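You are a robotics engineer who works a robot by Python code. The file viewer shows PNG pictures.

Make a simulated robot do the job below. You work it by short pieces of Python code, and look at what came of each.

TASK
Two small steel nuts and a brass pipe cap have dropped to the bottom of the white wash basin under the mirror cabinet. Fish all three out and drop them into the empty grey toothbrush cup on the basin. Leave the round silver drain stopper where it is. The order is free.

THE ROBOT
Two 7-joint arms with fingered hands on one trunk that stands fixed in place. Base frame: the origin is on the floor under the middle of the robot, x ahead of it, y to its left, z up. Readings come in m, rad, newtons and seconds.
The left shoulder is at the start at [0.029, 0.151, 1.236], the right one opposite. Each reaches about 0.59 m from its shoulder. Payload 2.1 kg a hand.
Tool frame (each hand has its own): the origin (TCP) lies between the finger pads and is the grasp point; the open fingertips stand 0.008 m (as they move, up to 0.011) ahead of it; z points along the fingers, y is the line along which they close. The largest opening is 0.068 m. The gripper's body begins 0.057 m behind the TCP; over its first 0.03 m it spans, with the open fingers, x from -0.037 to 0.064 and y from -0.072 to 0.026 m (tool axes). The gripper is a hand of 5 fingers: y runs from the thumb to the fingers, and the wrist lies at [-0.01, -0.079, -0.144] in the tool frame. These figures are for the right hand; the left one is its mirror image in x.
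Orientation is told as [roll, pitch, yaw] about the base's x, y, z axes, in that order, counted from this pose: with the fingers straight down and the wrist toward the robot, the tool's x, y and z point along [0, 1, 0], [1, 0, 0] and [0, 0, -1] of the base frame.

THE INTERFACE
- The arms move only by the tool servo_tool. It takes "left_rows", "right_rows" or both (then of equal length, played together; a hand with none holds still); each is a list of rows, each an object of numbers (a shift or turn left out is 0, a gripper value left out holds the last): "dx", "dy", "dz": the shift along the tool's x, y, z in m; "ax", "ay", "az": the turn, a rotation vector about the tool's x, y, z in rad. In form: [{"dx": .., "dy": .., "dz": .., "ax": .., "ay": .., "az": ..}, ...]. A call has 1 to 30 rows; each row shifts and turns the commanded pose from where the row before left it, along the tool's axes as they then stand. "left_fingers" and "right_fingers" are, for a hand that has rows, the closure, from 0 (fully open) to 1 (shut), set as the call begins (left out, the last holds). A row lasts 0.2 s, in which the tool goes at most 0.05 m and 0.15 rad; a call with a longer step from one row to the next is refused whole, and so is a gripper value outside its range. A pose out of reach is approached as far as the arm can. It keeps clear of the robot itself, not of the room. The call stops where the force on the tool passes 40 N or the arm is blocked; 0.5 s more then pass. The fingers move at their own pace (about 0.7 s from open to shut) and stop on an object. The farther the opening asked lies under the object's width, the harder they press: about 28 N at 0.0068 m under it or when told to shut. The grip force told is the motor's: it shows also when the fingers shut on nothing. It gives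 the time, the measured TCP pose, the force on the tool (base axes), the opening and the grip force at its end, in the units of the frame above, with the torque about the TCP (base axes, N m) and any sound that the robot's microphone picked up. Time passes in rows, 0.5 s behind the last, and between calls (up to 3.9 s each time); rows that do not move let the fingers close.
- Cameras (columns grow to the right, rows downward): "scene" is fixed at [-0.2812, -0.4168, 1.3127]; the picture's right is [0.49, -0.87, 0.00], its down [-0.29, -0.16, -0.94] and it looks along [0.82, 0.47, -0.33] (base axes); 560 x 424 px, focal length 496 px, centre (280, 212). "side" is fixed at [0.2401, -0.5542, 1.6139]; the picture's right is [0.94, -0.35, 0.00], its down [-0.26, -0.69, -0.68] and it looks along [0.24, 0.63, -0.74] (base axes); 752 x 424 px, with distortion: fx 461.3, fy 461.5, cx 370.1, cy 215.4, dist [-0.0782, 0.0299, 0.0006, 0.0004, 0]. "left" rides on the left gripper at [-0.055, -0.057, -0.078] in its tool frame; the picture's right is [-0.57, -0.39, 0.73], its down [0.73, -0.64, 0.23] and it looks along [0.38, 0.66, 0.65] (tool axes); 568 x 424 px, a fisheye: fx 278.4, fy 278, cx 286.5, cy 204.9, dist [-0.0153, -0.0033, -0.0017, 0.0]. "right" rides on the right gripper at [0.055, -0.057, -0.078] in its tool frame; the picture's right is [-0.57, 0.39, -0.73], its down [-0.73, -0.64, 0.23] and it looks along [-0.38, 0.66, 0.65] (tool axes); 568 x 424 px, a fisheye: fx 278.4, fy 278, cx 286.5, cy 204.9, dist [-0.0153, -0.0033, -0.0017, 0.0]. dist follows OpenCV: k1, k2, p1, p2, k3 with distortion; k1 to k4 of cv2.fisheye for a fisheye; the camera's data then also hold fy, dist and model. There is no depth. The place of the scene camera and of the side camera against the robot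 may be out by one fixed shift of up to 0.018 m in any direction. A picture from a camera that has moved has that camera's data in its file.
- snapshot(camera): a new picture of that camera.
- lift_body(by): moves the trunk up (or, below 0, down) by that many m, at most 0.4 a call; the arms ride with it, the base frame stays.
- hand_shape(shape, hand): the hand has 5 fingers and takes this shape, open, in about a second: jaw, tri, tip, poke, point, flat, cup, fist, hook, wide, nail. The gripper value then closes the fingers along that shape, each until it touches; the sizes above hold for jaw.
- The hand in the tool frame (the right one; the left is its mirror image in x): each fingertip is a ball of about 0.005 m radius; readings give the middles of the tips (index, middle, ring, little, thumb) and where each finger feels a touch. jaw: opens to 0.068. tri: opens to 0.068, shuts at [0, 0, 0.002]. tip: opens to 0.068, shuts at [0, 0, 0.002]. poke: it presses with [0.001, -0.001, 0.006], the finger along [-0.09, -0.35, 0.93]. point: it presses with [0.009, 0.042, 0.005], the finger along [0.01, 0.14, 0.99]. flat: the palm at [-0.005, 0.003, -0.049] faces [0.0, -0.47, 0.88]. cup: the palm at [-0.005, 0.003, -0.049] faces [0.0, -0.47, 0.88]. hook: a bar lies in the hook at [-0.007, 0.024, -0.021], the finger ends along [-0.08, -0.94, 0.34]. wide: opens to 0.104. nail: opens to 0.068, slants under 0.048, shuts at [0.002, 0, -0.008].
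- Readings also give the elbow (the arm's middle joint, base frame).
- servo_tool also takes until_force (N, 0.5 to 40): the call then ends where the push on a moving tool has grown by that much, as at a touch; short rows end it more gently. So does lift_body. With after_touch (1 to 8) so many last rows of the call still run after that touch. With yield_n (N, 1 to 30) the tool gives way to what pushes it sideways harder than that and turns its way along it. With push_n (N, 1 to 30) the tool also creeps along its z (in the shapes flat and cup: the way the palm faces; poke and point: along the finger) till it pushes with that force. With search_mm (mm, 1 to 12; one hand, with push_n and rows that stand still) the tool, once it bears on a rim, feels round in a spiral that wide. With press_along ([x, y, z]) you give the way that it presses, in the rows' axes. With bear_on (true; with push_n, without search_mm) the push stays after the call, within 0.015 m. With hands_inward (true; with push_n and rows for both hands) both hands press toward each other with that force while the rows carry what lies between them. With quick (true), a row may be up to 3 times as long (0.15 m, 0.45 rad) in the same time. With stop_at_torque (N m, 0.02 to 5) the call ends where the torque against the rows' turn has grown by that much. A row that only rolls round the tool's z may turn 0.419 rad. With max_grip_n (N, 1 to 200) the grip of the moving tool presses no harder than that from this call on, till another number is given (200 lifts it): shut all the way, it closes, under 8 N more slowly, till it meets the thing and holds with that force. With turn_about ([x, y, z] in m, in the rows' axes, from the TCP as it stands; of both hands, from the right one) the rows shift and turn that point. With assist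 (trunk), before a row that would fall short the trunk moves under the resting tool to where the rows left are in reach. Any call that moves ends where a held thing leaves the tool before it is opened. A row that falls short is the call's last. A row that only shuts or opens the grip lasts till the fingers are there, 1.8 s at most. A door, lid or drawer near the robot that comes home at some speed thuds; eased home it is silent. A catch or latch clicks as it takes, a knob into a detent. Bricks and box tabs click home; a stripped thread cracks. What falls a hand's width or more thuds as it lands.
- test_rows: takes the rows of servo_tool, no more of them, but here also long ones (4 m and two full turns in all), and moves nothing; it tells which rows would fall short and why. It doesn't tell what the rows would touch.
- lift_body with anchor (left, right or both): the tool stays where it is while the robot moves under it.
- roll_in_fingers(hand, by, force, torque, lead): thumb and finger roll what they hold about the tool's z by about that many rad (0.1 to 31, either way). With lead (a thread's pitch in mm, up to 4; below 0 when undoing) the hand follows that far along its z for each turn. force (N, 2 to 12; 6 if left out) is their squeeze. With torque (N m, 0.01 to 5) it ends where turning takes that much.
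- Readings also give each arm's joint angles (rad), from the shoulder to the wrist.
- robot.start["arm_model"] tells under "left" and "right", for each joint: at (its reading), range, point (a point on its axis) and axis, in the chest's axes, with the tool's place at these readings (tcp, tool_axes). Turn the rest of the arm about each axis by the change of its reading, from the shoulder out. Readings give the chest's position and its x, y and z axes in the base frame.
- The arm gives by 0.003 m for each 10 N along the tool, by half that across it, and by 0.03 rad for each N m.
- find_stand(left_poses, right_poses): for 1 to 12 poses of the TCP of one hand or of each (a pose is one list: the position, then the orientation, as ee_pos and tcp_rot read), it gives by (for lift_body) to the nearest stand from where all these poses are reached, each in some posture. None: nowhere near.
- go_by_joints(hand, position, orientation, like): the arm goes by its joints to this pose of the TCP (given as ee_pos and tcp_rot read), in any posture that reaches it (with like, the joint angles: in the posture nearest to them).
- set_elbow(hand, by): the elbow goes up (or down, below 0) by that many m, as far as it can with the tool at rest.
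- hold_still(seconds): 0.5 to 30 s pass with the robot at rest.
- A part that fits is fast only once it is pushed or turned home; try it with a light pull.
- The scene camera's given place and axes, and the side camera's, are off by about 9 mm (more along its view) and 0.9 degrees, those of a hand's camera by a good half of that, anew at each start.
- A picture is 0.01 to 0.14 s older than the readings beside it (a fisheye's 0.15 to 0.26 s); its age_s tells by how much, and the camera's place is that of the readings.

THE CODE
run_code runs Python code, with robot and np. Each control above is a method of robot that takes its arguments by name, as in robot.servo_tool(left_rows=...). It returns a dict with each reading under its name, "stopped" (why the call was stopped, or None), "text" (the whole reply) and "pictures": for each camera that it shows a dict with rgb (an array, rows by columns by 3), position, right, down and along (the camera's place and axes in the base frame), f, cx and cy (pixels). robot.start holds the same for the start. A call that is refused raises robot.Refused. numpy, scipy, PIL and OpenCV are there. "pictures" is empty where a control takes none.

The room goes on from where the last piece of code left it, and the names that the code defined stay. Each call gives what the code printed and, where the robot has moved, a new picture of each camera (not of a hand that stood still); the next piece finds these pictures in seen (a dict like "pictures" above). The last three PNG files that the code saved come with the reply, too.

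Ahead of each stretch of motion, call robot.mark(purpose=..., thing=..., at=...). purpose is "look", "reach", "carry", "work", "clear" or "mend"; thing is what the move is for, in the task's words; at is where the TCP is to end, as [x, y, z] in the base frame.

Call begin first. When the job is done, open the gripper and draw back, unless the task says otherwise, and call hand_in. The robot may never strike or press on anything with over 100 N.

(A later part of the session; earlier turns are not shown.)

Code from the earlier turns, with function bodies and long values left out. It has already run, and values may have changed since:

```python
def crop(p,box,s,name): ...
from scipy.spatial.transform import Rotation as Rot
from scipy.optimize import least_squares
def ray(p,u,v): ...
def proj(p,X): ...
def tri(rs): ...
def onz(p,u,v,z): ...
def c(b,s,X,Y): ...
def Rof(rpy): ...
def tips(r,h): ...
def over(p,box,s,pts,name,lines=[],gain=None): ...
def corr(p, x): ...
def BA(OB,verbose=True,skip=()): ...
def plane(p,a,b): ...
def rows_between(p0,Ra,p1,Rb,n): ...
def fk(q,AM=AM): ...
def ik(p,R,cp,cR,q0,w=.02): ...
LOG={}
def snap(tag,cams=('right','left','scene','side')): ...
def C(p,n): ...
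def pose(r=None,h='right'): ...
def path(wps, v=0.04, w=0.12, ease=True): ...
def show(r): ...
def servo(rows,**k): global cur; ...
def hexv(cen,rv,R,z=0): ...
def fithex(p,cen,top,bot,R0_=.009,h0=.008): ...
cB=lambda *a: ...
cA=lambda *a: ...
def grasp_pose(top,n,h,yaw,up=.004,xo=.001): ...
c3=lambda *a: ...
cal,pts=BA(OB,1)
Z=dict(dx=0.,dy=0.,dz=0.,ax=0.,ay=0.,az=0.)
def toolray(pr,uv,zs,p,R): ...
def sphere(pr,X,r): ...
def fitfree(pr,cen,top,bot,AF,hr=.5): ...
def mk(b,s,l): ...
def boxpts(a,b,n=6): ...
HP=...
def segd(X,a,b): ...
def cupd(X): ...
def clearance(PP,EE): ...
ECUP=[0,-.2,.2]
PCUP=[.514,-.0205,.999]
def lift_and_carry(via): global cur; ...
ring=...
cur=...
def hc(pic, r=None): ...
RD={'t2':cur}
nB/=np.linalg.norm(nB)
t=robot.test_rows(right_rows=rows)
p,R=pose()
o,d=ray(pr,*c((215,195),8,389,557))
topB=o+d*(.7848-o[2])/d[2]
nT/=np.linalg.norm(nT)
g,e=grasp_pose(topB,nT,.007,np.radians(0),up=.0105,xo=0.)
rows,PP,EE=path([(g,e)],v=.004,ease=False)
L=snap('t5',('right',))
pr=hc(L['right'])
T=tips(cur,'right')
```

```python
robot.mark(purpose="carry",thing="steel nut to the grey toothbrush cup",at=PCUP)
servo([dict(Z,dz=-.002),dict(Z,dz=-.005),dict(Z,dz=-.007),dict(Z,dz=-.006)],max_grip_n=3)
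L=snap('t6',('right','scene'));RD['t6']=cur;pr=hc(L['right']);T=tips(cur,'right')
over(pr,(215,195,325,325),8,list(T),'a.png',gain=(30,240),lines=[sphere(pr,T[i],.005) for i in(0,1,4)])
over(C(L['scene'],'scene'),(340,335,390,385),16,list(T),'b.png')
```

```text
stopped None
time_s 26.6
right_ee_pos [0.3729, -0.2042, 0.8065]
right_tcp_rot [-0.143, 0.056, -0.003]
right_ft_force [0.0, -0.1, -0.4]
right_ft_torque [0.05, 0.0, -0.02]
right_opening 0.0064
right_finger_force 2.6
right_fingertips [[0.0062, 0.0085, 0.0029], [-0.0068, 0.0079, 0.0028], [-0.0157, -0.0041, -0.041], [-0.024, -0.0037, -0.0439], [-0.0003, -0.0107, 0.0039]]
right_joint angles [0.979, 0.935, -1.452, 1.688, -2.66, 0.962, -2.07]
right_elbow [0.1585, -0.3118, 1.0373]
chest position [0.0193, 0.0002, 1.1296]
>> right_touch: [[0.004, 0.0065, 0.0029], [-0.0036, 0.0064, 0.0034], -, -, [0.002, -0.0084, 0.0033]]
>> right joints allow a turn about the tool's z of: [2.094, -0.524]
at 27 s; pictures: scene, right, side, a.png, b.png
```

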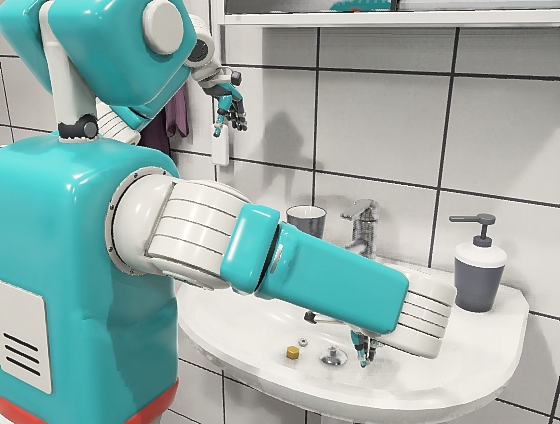

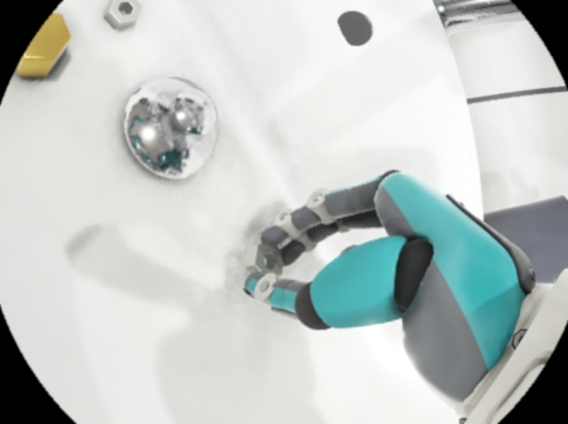

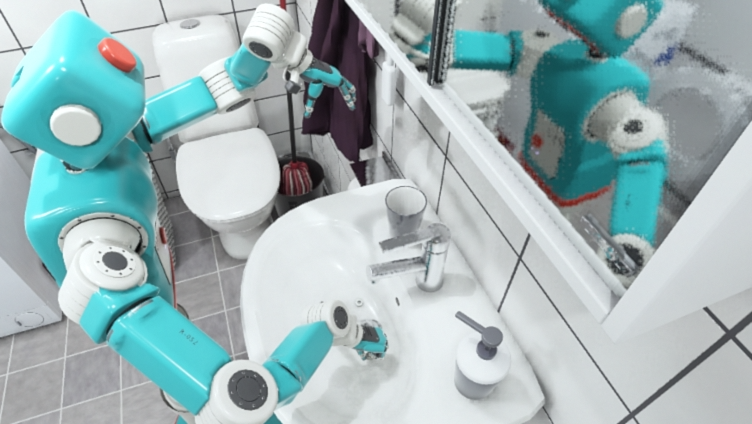

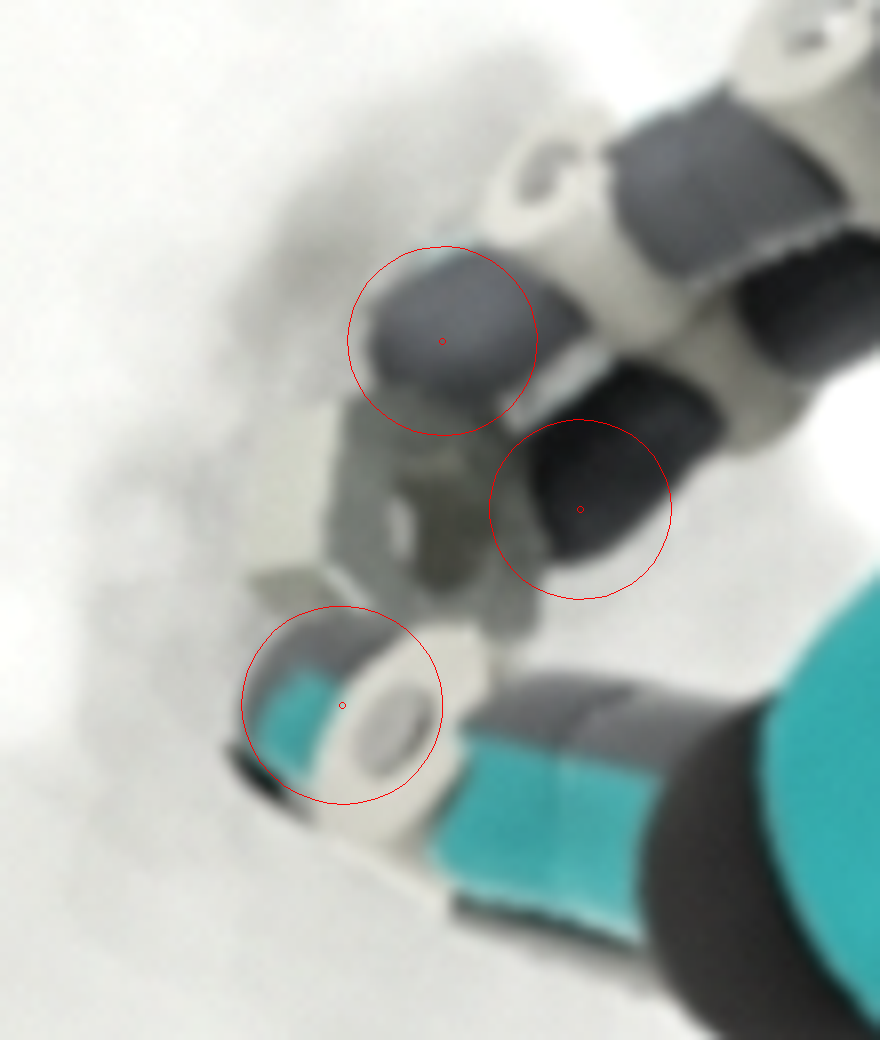

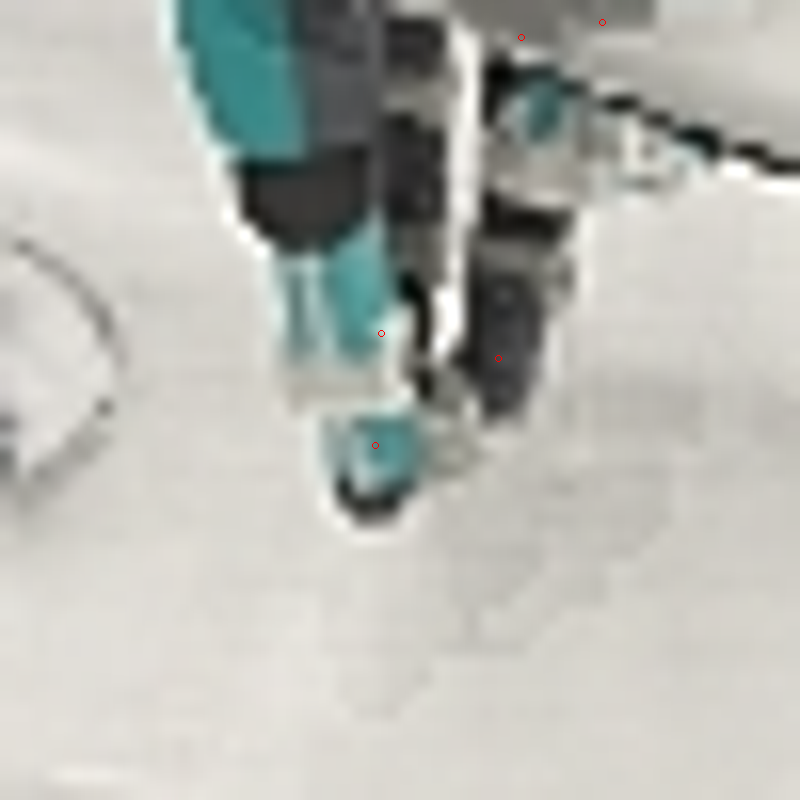

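```python
HP[0]=(boxpts([-.012,-.044,-.06],[.012,.036,-.012],7),0.)
if len(HP)==6: HP.append((boxpts([-.012,-.024,-.012],[.012,.022,.009],5),0.))
PCUP=[.511,-.021,.991]
rows,PP,EE=path([([.343,-.184,.845],[-.08,.03,.05]),([.32,-.125,.925],[0,0,.15]),([.358,-.055,1.005],[0,-.08,.2]),([.455,-.028,1.027],[0,-.17,.2]),([.505,-.0215,1.008],ECUP),(PCUP,ECUP)],v=.032,w=.1)
print(len(rows),clearance(PP,EE));t=robot.test_rows(right_rows=rows);print(t['text'])
cl=clearance(PP,EE)
if 'every row' in t['text'] and min(v[0] for v in cl.values())>.006:
    robot.mark(purpose="carry",thing="steel nut to the grey toothbrush cup",at=PCUP)
    servo(rows)
    L=snap('c1');T=tips(cur,'right')
    over(hc(L['right']),(130,130,400,400),4,list(T),'a.png',lines=[ring])
    over(C(L['side'],'side'),(350,140,460,250),8,list(T),'b.png',lines=[ring])
```

```text
16 {'spout': (np.float64(0.021), array([ 0.332, -0.166,  0.872])), 'lever': (np.float64(0.037), array([ 0.334, -0.083,  0.975])), 'tap': (np.float64(0.053), array([ 0.511, -0.021,  0.991])), 'cup': (np.float64(0.01), array([ 0.51 , -0.021,  0.997])), 'wall': (np.float64(0.047), array([ 0.511, -0.021,  0.991]))}
every row is in reach
right fingertips at the last pose, as now bent (base frame): [[0.518, -0.013, 0.989], [0.519, -0.025, 0.989], [0.501, -0.038, 1.03], [0.502, -0.046, 1.033], [0.5, -0.022, 0.985]]
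stopped None
time_s 30.2
right_ee_pos [0.511, -0.0204, 0.9902]
right_tcp_rot [-0.007, -0.2, 0.204]
right_ft_force [-0.1, 0.7, -0.4]
right_ft_torque [-0.01, -0.07, 0.01]
right_opening 0.0079
right_finger_force 3.3
right_fingertips [[0.0068, 0.0094, 0.0031], [-0.0056, 0.0075, 0.0024], [-0.0157, -0.0041, -0.041], [-0.024, -0.0037, -0.0439], [0.0004, -0.0114, 0.0016]]
right_joint angles [1.463, 0.255, -1.283, 1.124, -2.374, 1.033, -2.407]
right_elbow [0.2504, -0.1821, 1.0932]
chest position [0.0204, -0.0003, 1.1286]
>> right_touch: [[0.0058, 0.0067, 0.0037], [-0.0034, 0.0051, 0.0013], -, -, [0.0025, -0.0081, 0.0024]]
>> right joints allow a turn about the tool's z of: [0.873, -0.349]
at 30 s; pictures: scene, right, side, a.png, b.png
```

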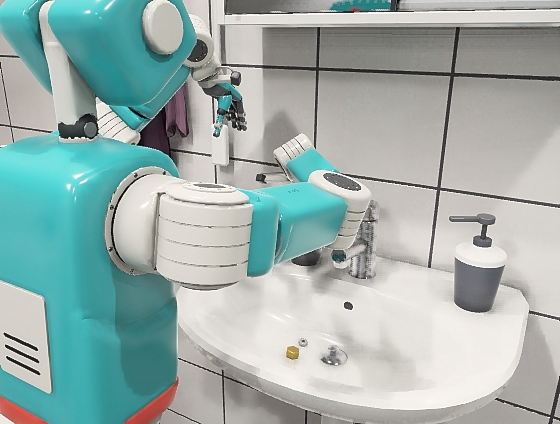

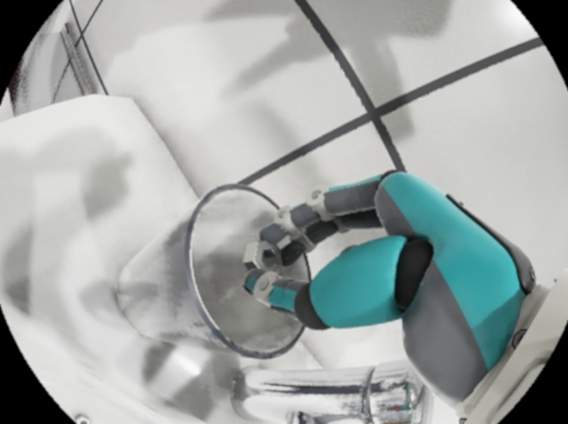

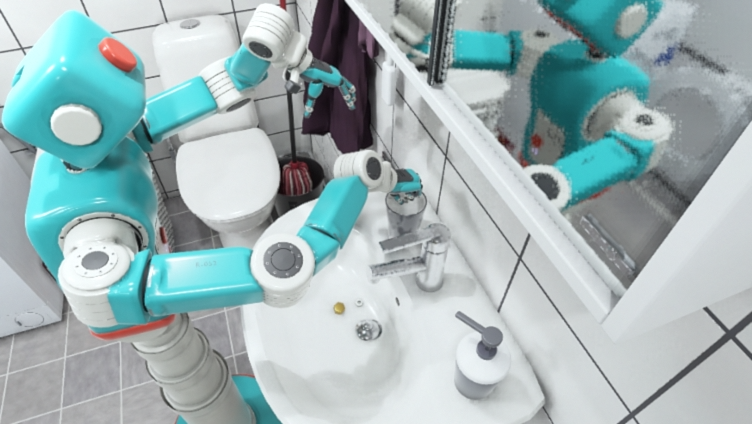

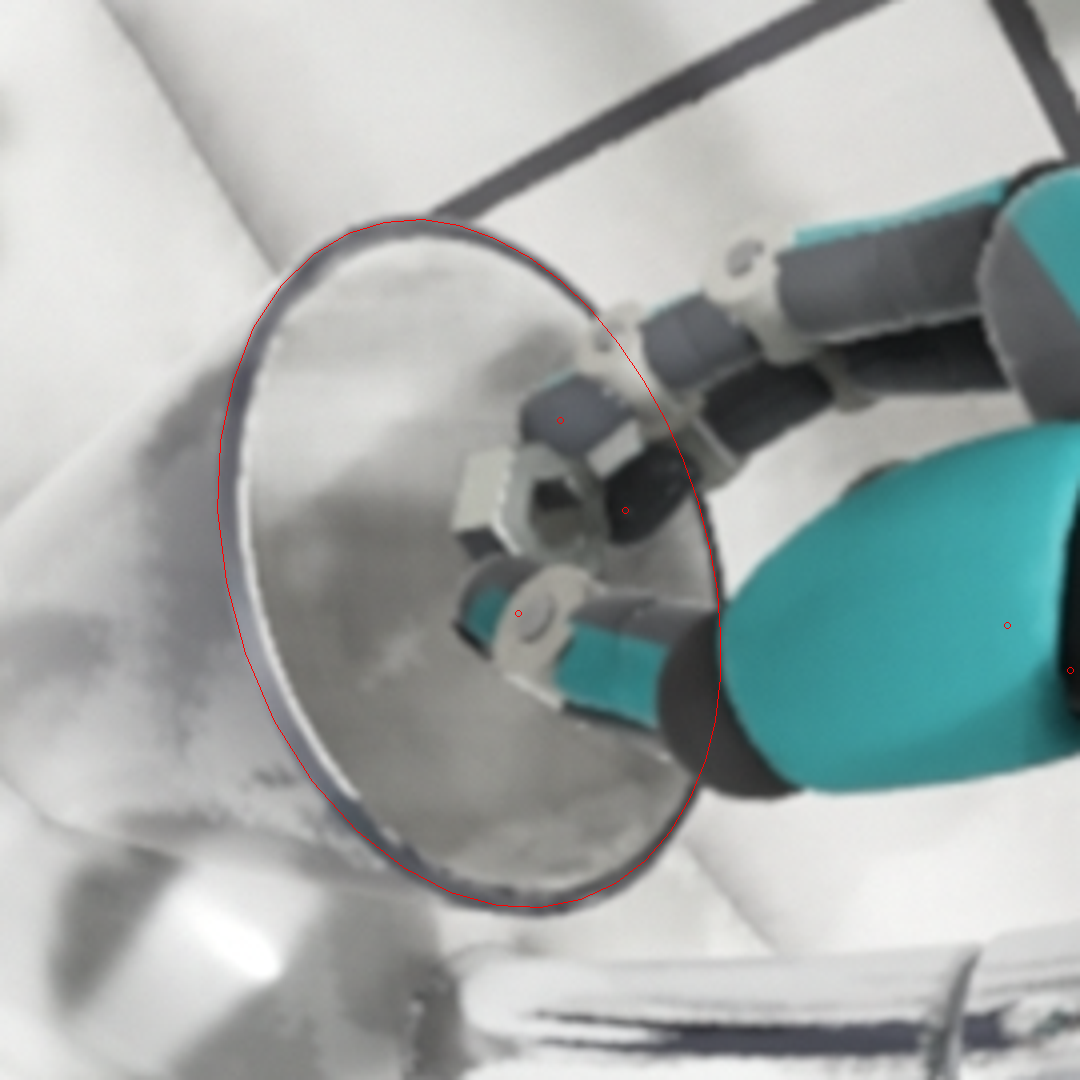

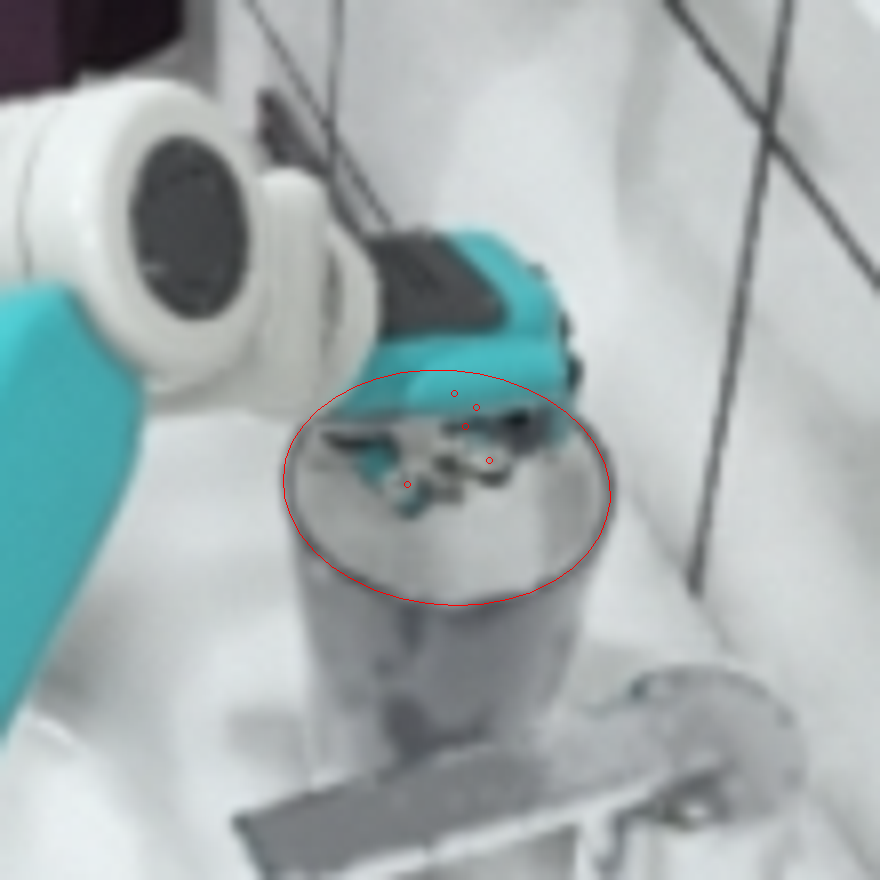

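```python
robot.mark(purpose="clear",thing="steel nut, dropped into the grey toothbrush cup",at=PCUP)
servo([Z],right_fingers=1-.031/.068)
L=snap('c2')
over(C(L['left'],'left'),(368,60,568,250),5,[],'b.png',gain=(60,255))
pr2=hc(LOG['t2']['right'],RD['t2'])
b=(5,0)
top=mk(b,8,{0:(450,168),1:(528,353),2:(410,535),3:(168,522)});bot=mk(b,8,{2:(335,668),3:(112,672)})
def fitcap(pr,cen,top,bot,AF,hr):
    best=None
    for yaw in np.arange(0,6.28,.5):
      for sg in(1,-1):
        def f(x):
            V=hexv(x[4:7],x[:3],x[7]/1.732)[::sg];Vb=hexv(x[4:7],x[:3],x[7]/1.732,-x[3])[::sg]
            n=Rot.from_rotvec([x[0],x[1],0]).apply([0,0,1])
            r=[(proj(pr,V[i])-uv) for i,uv in top.items()]+[(proj(pr,Vb[i])-uv) for i,uv in bot.items()]
            return np.r_[np.ravel(r)/.5,(x[3]-x[7]*hr)/.003,(x[4:7]-n*x[3]/2-cen)/.0015]
        so=least_squares(f,np.r_[0,0,yaw,AF*hr,cen,AF],x_scale=[1,1,1,.01,.01,.01,.01,.01])
        if abs(so.x[0])+abs(so.x[1])<1.0 and so.x[7]>0 and(best is None or so.cost<best.cost):best=so
    x=best.x;n=Rot.from_rotvec([x[0],x[1],0]).apply([0,0,1])
    print('AF',x[7],'cost',round(best.cost,1),'normal',n,'flat',round((np.degrees(x[2])+60)%60-30,1),'h',round(x[3],4),'top',x[4:7])
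    return x[4:7],n,x
fC=fitcap(pr2,pts['cap']+[0,0,.0005],top,bot,.02,.7)
fA=fitcap(pr2,pts['nutA']+[0,0,.0005],mk(b,8,{1:(1072,92),2:(1030,205),3:(905,228),4:(812,130),5:(855,15)}),mk(b,8,{3:(862,273),4:(773,180)}),.0146,.48)
def prism(f):
    V=hexv(f[0],f[2][:3],f[2][7]/1.732);W=hexv(f[0],f[2][:3],f[2][7]/1.732,-f[2][3]);return [np.vstack([V,V[:1]]),np.vstack([W,W[:1]])]
over(C(L['scene'],'scene'),(275,328,320,368),20,[],'a.png',lines=prism(fC)+prism(fA))
over(C(L['side'],'side'),(325,288,375,328),20,[],'c.png',lines=prism(fC)+prism(fA))
```

```text
stopped None
time_s 31.5
right_ee_pos [0.5109, -0.0204, 0.9904]
right_tcp_rot [-0.007, -0.2, 0.204]
right_ft_force [-0.9, -0.4, -0.5]
right_ft_torque [-0.01, 0.0, 0.0]
right_opening 0.0308
right_finger_force 0.0
right_fingertips [[0.0063, 0.0198, 0.0029], [-0.0062, 0.0202, 0.002], [-0.0162, -0.0043, -0.037], [-0.0243, -0.005, -0.0416], [0.001, -0.0203, 0.0019]]
right_joint angles [1.463, 0.257, -1.283, 1.126, -2.375, 1.035, -2.405]
right_elbow [0.2532, -0.1835, 1.0927]
chest position [0.0204, -0.0003, 1.1286]
>> right_mean force: [-0.3, -0.08, 0.12]
>> right joints allow a turn about the tool's z of: [0.873, -0.349]
AF 0.021206169065894332 cost 3.2 normal [ 0.1969 -0.0634  0.9784] flat 0.7 h 0.012 top [ 0.3544 -0.0812  0.7903]
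AF 0.015032313067738728 cost 1.4 normal [-0.0177 -0.1415  0.9898] flat 18.6 h 0.0059 top [ 0.3972 -0.0793  0.7813]
at 31 s; pictures: scene, right, side, b.png, a.png, c.png
```

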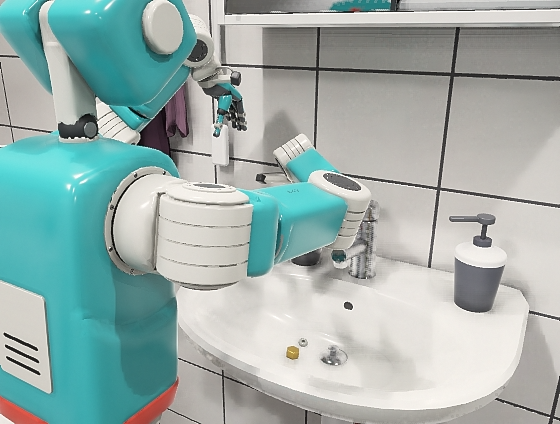

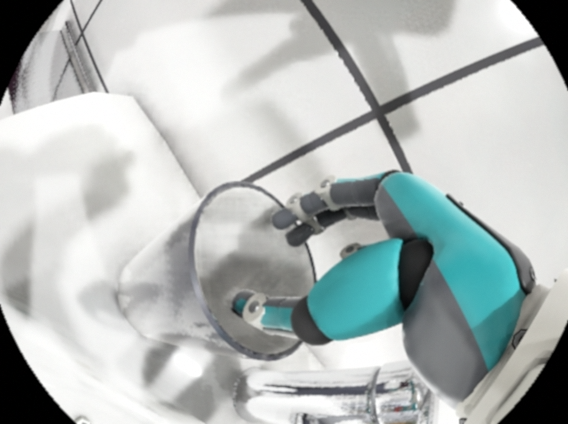

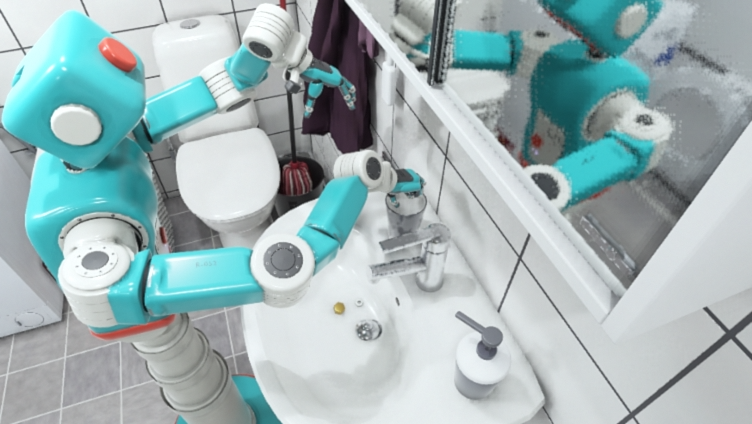

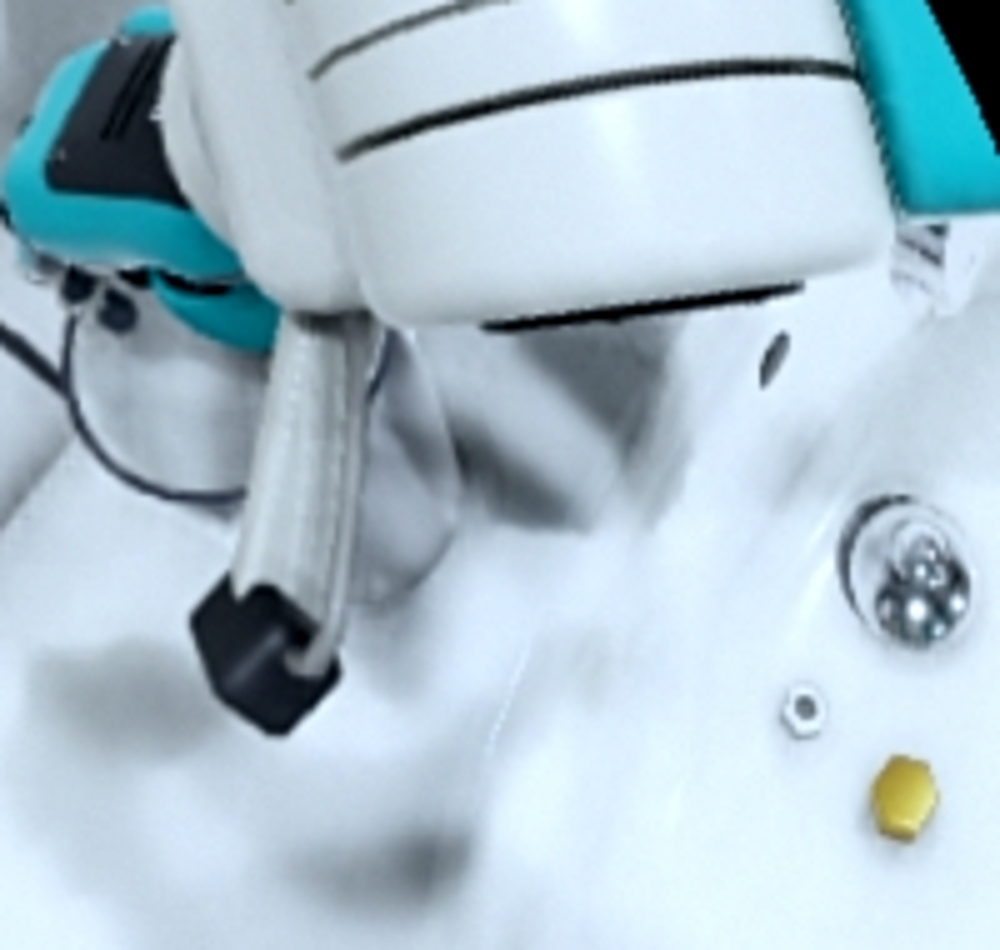

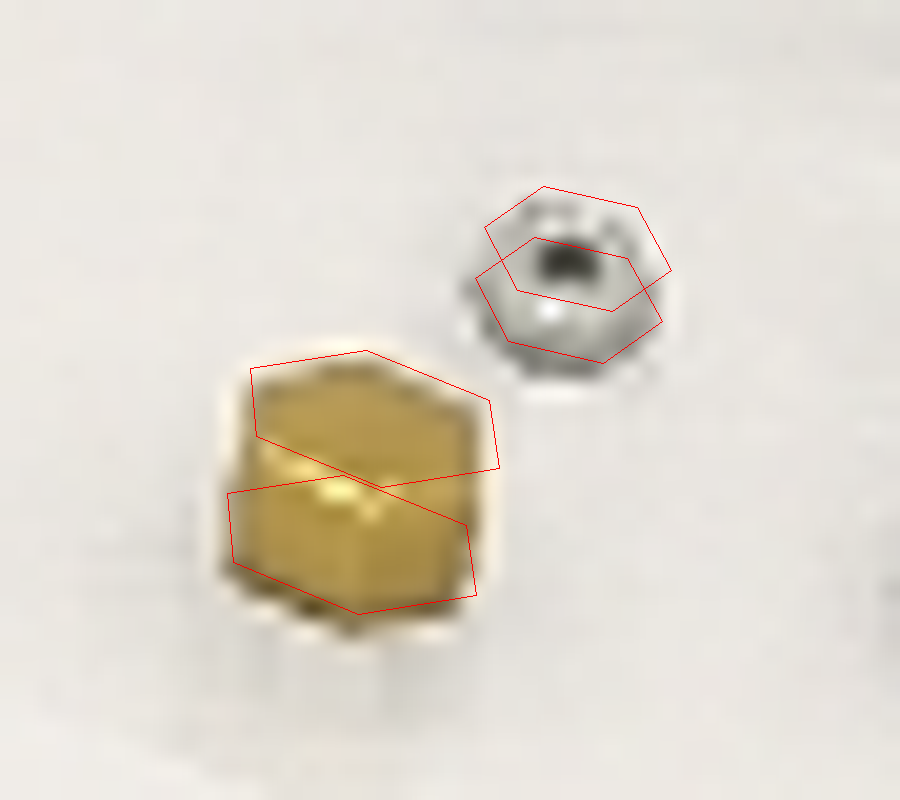

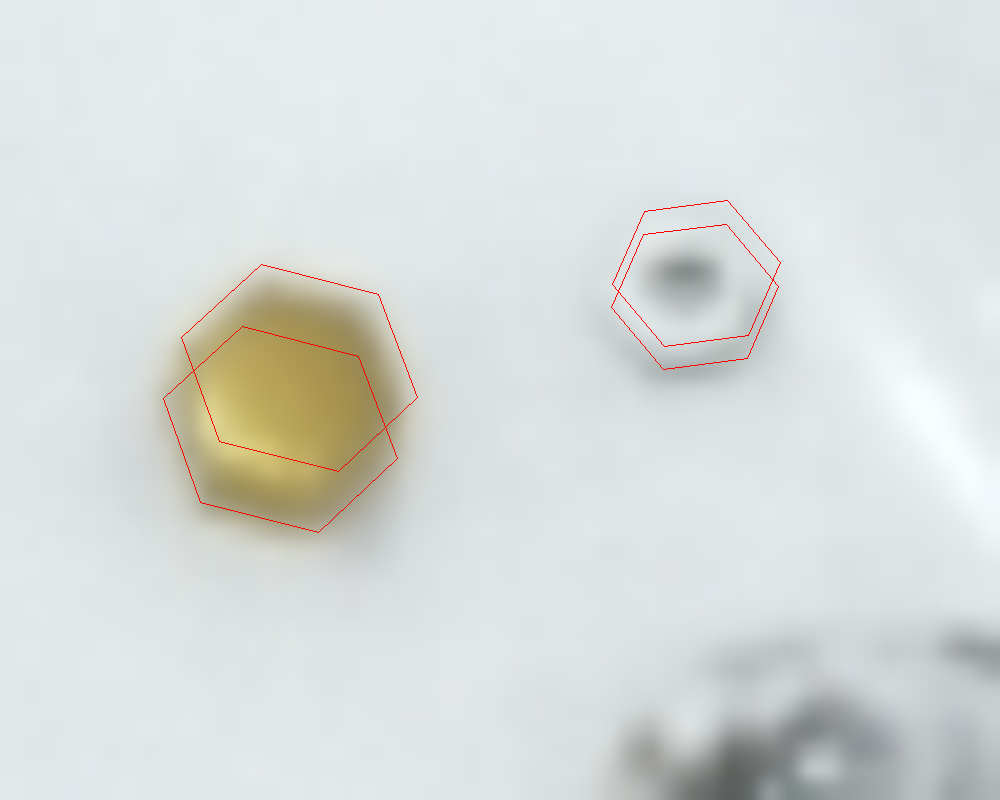

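```python
nC=np.array([.14,-.1,1]);nC/=np.linalg.norm(nC)
topC=np.array([.3538,-.0812,.790])
g,e=grasp_pose(topC,nC,.012,np.radians(1),up=.026,xo=0.)
gF,_=grasp_pose(topC,nC,.012,np.radians(1),up=.008,xo=0.)
rows,PP,EE=path([([.503,-.0215,1.01],ECUP),([.455,-.028,1.025],[0,-.15,.2]),([.375,-.055,.98],[.03,-.03,.15]),([.355,-.078,.88],[.08,.1,.05]),(g,e)],v=.04,w=.1)
cl=clearance(PP,EE);print(len(rows),cl,g,e)
t=robot.test_rows(right_rows=rows+[dict(Z,dz=.02)]);print(t['text'])
if 'every row' in t['text'] and min(v[0] for v in cl.values())>.006:
    robot.mark(purpose="reach",thing="brass pipe cap",at=[float(x) for x in gF])
    servo(rows+[Z])
    L=snap('k1',('right','scene','side'));RD['k1']=cur;pr=hc(L['right']);T=tips(cur,'right')
    over(pr,(195,195,325,335),7,list(T),'a.png',gain=(30,240),lines=prism(fC))
    over(pr,(180,110,320,220),7,[],'b.png',gain=(30,240),lines=prism(fA))
```

```text
11 {'spout': (np.float64(0.004), array([ 0.356, -0.077,  0.889])), 'lever': (np.float64(0.023), array([ 0.362, -0.068,  0.937])), 'tap': (np.float64(0.054), array([ 0.511, -0.02 ,  0.99 ])), 'cup': (np.float64(0.009), array([ 0.509, -0.021,  0.996])), 'wall': (np.float64(0.047), array([ 0.511, -0.02 ,  0.99 ]))} [ 0.3557 -0.0826  0.8038] [0.103  0.1359 0.0315]
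every row is in reach
right fingertips at the last pose, as now bent (base frame): [[0.371, -0.073, 0.779], [0.372, -0.085, 0.778], [0.352, -0.099, 0.819], [0.353, -0.108, 0.822], [0.331, -0.079, 0.785]]
at 31 s; pictures: scene, side
```

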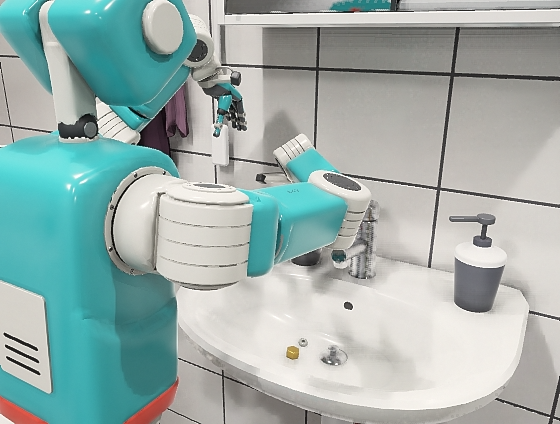

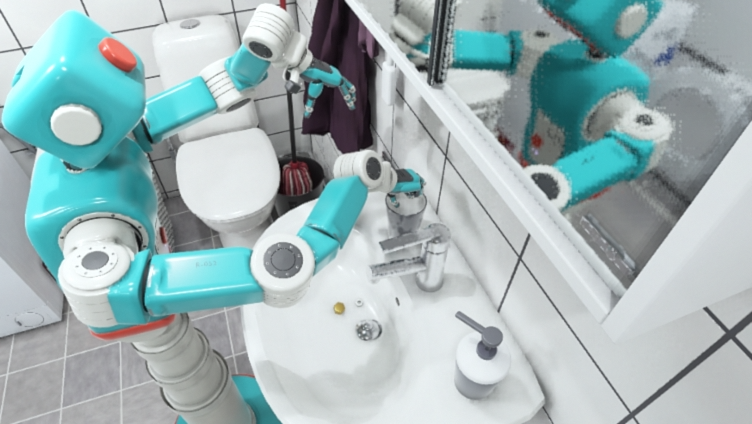

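```python
rows,PP,EE=path([([.503,-.0215,1.01],ECUP),([.455,-.026,1.025],[0,-.15,.2]),([.372,-.045,.98],[0,-.05,.15]),([.347,-.06,.88],[.03,.05,.08]),(g,e)],v=.04,w=.1)
cl=clearance(PP,EE);print(len(rows),cl,g,e)
t=robot.test_rows(right_rows=rows+[dict(Z,dz=.02)]);print(t['text'])
if 'every row' in t['text'] and min(v[0] for v in cl.values())>.006:
    robot.mark(purpose="reach",thing="brass pipe cap",at=[float(x) for x in gF])
    servo(rows+[Z])
    L=snap('k1',('right','scene','side'));RD['k1']=cur;pr=hc(L['right']);T=tips(cur,'right')
    over(pr,(195,195,325,335),7,list(T),'a.png',gain=(30,240),lines=prism(fC))
    over(pr,(220,110,360,220),7,[],'b.png',gain=(30,240),lines=prism(fA))
```

```text
11 {'spout': (np.float64(0.027), array([ 0.347, -0.061,  0.874])), 'lever': (np.float64(0.044), array([ 0.355, -0.052,  0.935])), 'tap': (np.float64(0.054), array([ 0.511, -0.02 ,  0.99 ])), 'cup': (np.float64(0.009), array([ 0.509, -0.021,  0.996])), 'wall': (np.float64(0.047), array([ 0.511, -0.02 ,  0.99 ]))} [ 0.3557 -0.0826  0.8038] [0.103  0.1359 0.0315]
every row is in reach
right fingertips at the last pose, as now bent (base frame): [[0.371, -0.073, 0.779], [0.371, -0.085, 0.779], [0.352, -0.099, 0.819], [0.353, -0.108, 0.822], [0.331, -0.079, 0.785]]
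stopped None
time_s 34.0
right_ee_pos [0.352, -0.0827, 0.8033]
right_tcp_rot [0.111, 0.133, 0.033]
right_ft_force [0.0, 0.5, 0.3]
right_ft_torque [0.01, -0.02, -0.01]
right_opening 0.031
right_finger_force 0.0
right_fingertips [[0.0063, 0.0198, 0.0029], [-0.0062, 0.0202, 0.002], [-0.0162, -0.0043, -0.037], [-0.0243, -0.005, -0.0416], [0.0004, -0.0214, 0.0009]]
right_joint angles [0.986, 0.689, -1.487, 1.731, -2.604, 1.026, -1.854]
right_elbow [0.1842, -0.2717, 1.017]
chest position [0.02, -0.0006, 1.1287]
>> right joints allow a turn about the tool's z of: [1.92, -0.698]
at 34 s; pictures: scene, right, side, a.png, b.png
```

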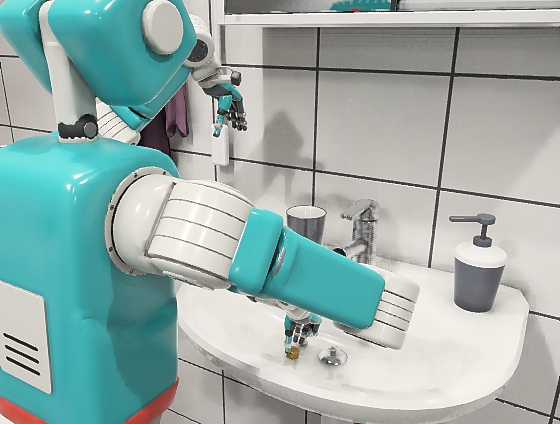

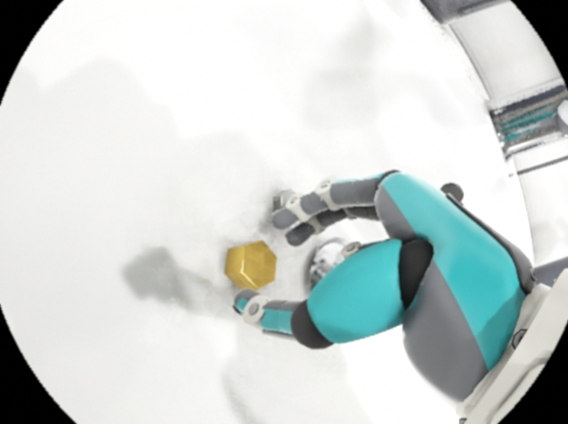

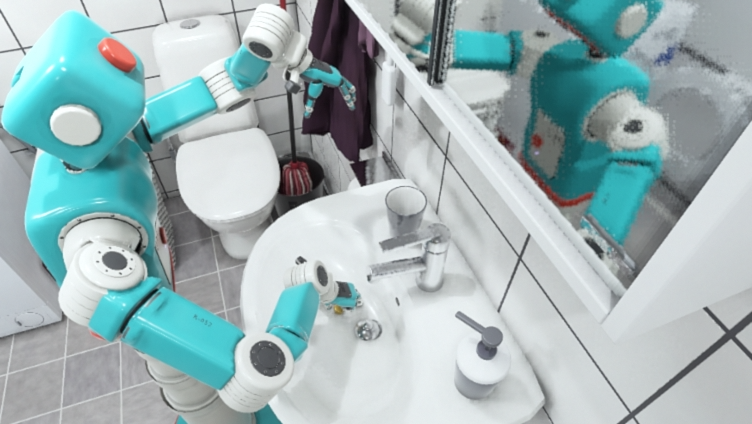

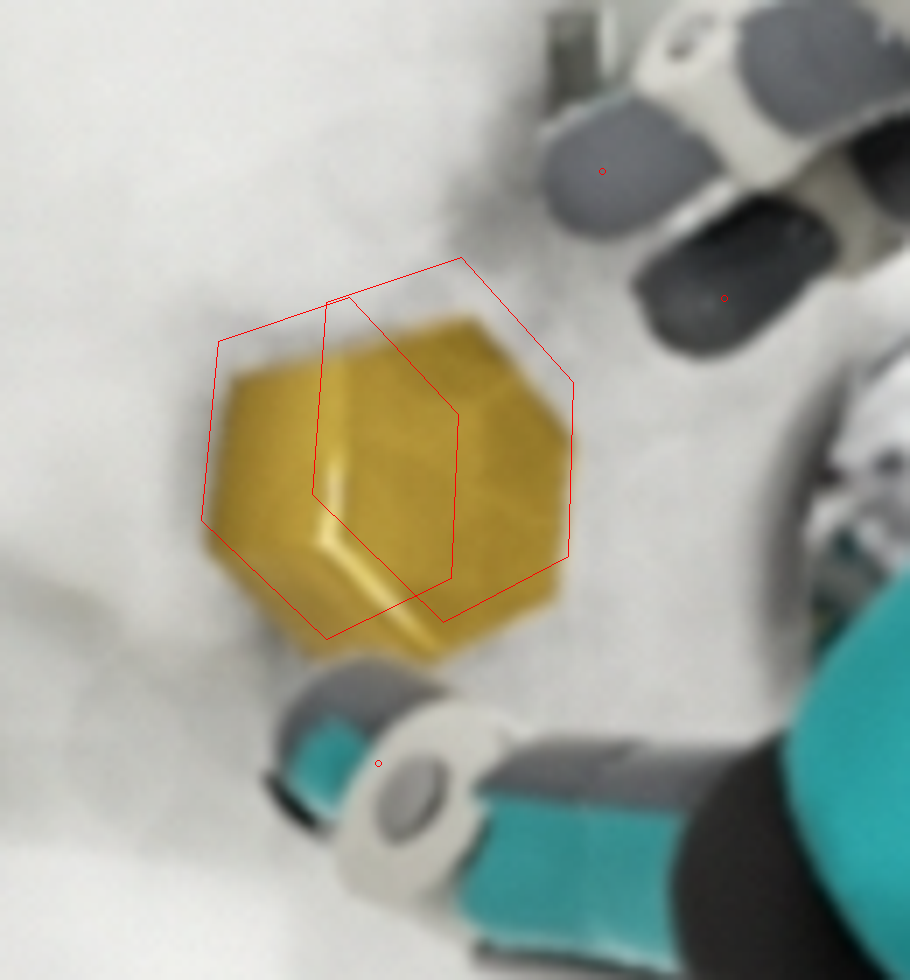

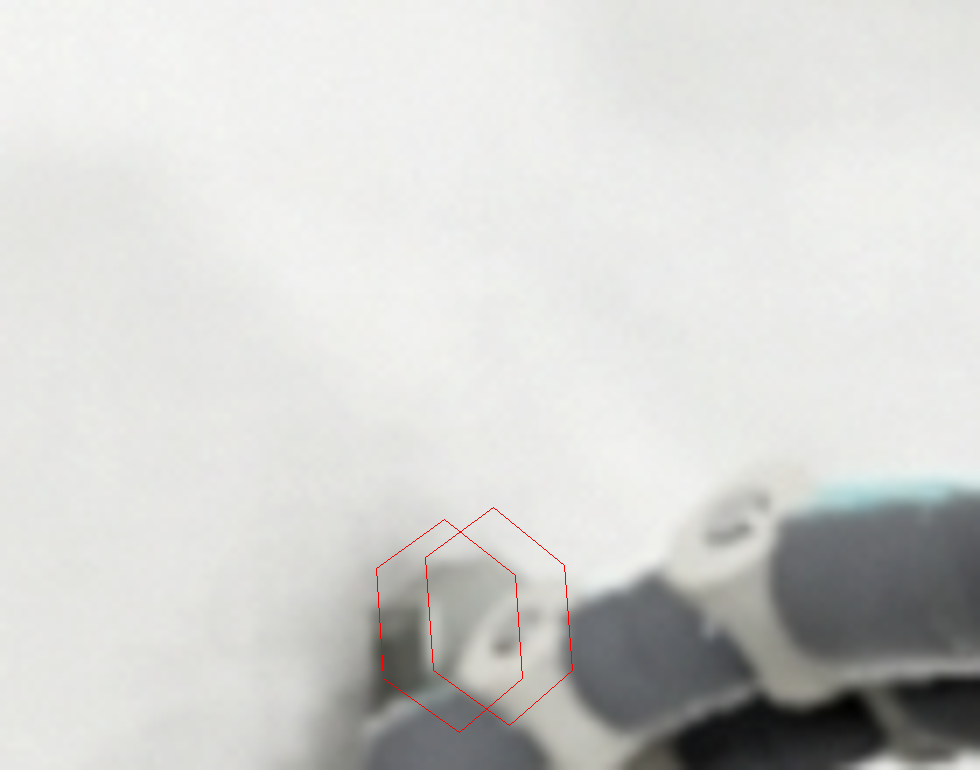

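```python
b=(195,195)
top=mk(b,7,{0:(472,313),1:(577,437),2:(558,598),3:(437,662),4:(323,543),5:(338,350)});bot=mk(b,7,{5:(232,378),4:(203,542),3:(310,660)})
p,R=pose()
f=fitcap(pr,np.array([.352,-.0815,.7835]),top,bot,.02,.6);print(R.T@(f[0]-p),R.T@f[1])
for AF in(.019,.02,.021):
    f2=fitfree(pr,f[0],top,bot,AF,.6);print('   tool',R.T@(f2[0]-p))
over(C(L['scene'],'scene'),(270,320,320,370),18,list(T),'a.png',lines=prism(f))
over(C(L['side'],'side'),(320,285,370,335),18,list(T),'b.png',lines=prism(f))
```

```text
AF 0.020125252171423736 cost 8.2 normal [ 0.1349 -0.1182  0.9838] flat -1.0 h 0.0126 top [ 0.3523 -0.0834  0.7899]
[-0.0022  0.002   0.0131] [-0.0119 -0.0007 -0.9999]
AF 0.019 cost 7.9 normal [ 0.137  -0.1202  0.9832] flat -1.0 h 0.0118 top [ 0.3496 -0.0808  0.7961]
   tool [ 0.0011 -0.0013  0.0077]
AF 0.02 cost 7.9 normal [ 0.1372 -0.1204  0.9832] flat -1.0 h 0.0124 top [ 0.3519 -0.0831  0.7907]
   tool [-0.0017  0.0016  0.0123]
AF 0.021 cost 8.0 normal [ 0.1374 -0.1206  0.9831] flat -1.0 h 0.013 top [ 0.3542 -0.0853  0.7854]
   tool [-0.0046  0.0045  0.017 ]
at 34 s; pictures: a.png, b.png
```

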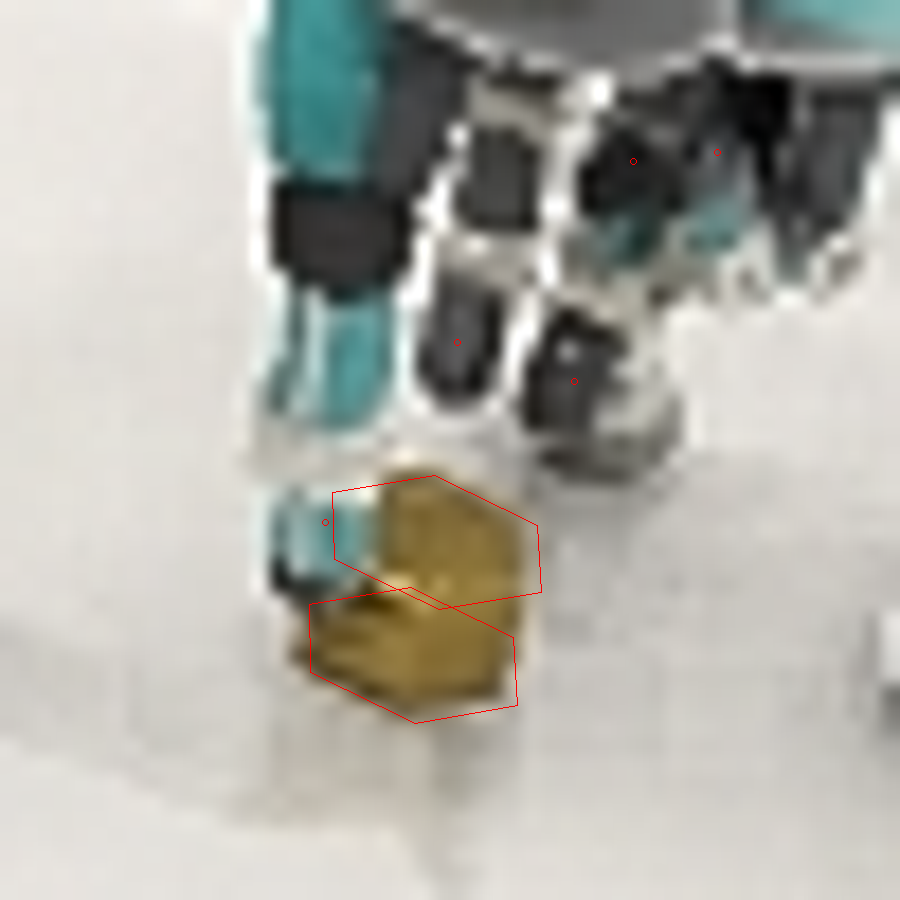

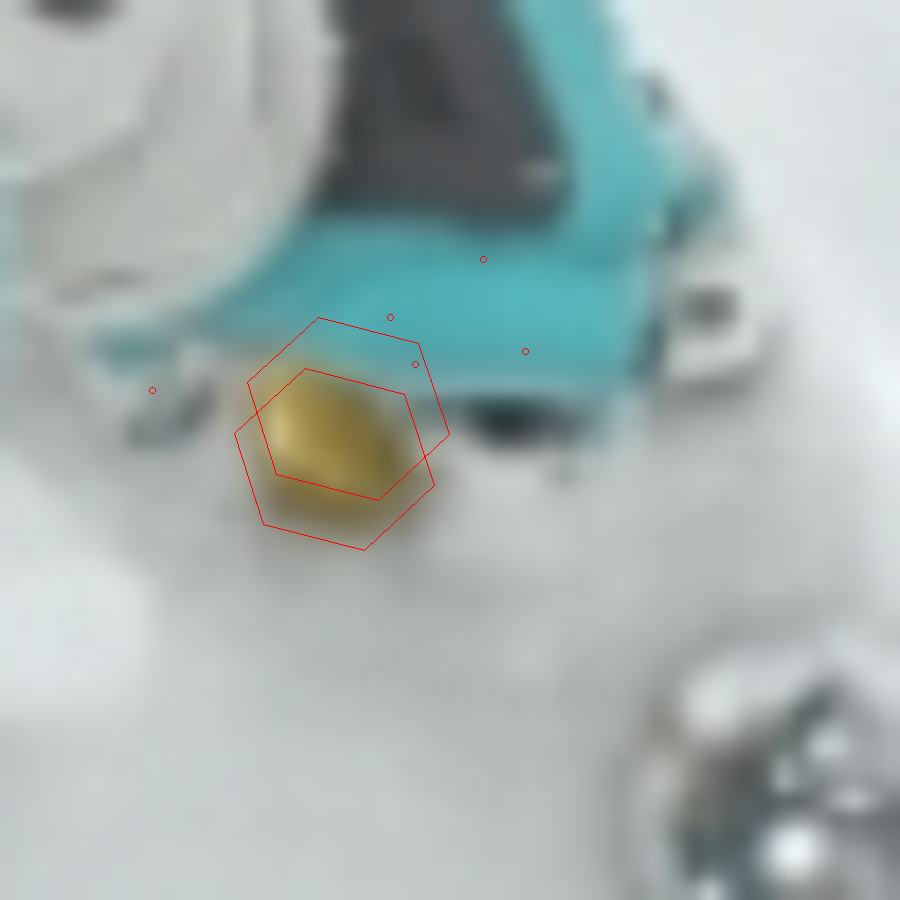

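```python
servo([dict(Z,dx=-.0007,dy=.0007,dz=.006),dict(Z,dx=-.0005,dy=.0005,dz=.0045),dict(Z,dz=.0022)],until_force=3)
if cur['stopped'] is None and 'right_touch' not in cur['text']:
    servo([Z]*4,right_fingers=1.,max_grip_n=5)
L=snap('k2',('right','scene'));RD['k2']=cur;pr=hc(L['right']);T=tips(cur,'right')
over(pr,(205,195,335,335),7,list(T),'a.png',gain=(30,240))
```

```text
stopped None
time_s 34.9
right_ee_pos [0.3546, -0.0812, 0.7916]
right_tcp_rot [0.111, 0.133, 0.033]
right_ft_force [-0.1, 0.2, -0.2]
right_ft_torque [0.0, -0.01, -0.02]
right_opening 0.031
right_finger_force 0.1
right_fingertips [[0.0063, 0.0198, 0.0029], [-0.0062, 0.0202, 0.002], [-0.0162, -0.0043, -0.037], [-0.0243, -0.005, -0.0416], [0.0004, -0.0214, 0.0009]]
right_joint angles [0.967, 0.667, -1.494, 1.682, -2.625, 0.993, -1.854]
right_elbow [0.1815, -0.2662, 1.0114]
chest position [0.02, -0.0006, 1.1286]
>> right joints allow a turn about the tool's z of: [1.92, -0.698]
stopped None
time_s 36.5
right_ee_pos [0.356, -0.0811, 0.7912]
right_tcp_rot [0.109, 0.133, 0.032]
right_ft_force [0.0, 0.0, -0.1]
right_ft_torque [0.0, -0.03, -0.03]
right_opening 0.0177
right_finger_force 4.8
right_fingertips [[0.006, 0.0113, 0.0024], [-0.0056, 0.0133, 0.0029], [-0.0157, -0.0052, -0.0409], [-0.0241, -0.0048, -0.0444], [-0.0001, -0.0156, 0.002]]
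right_joint angles [0.967, 0.663, -1.494, 1.676, -2.623, 0.99, -1.855]
right_elbow [0.183, -0.2663, 1.0118]
chest position [0.02, -0.0006, 1.1287]
>> right_mean force: [0.53, -0.16, 0.21]
>> right_touch: [[0.005, 0.0104, 0.0039], [-0.0051, 0.0102, 0.0036], -, -, [0.0, -0.013, 0.0024]]
>> right joints allow a turn about the tool's z of: [1.92, -0.698]
at 37 s; pictures: scene, right, side, a.png
```

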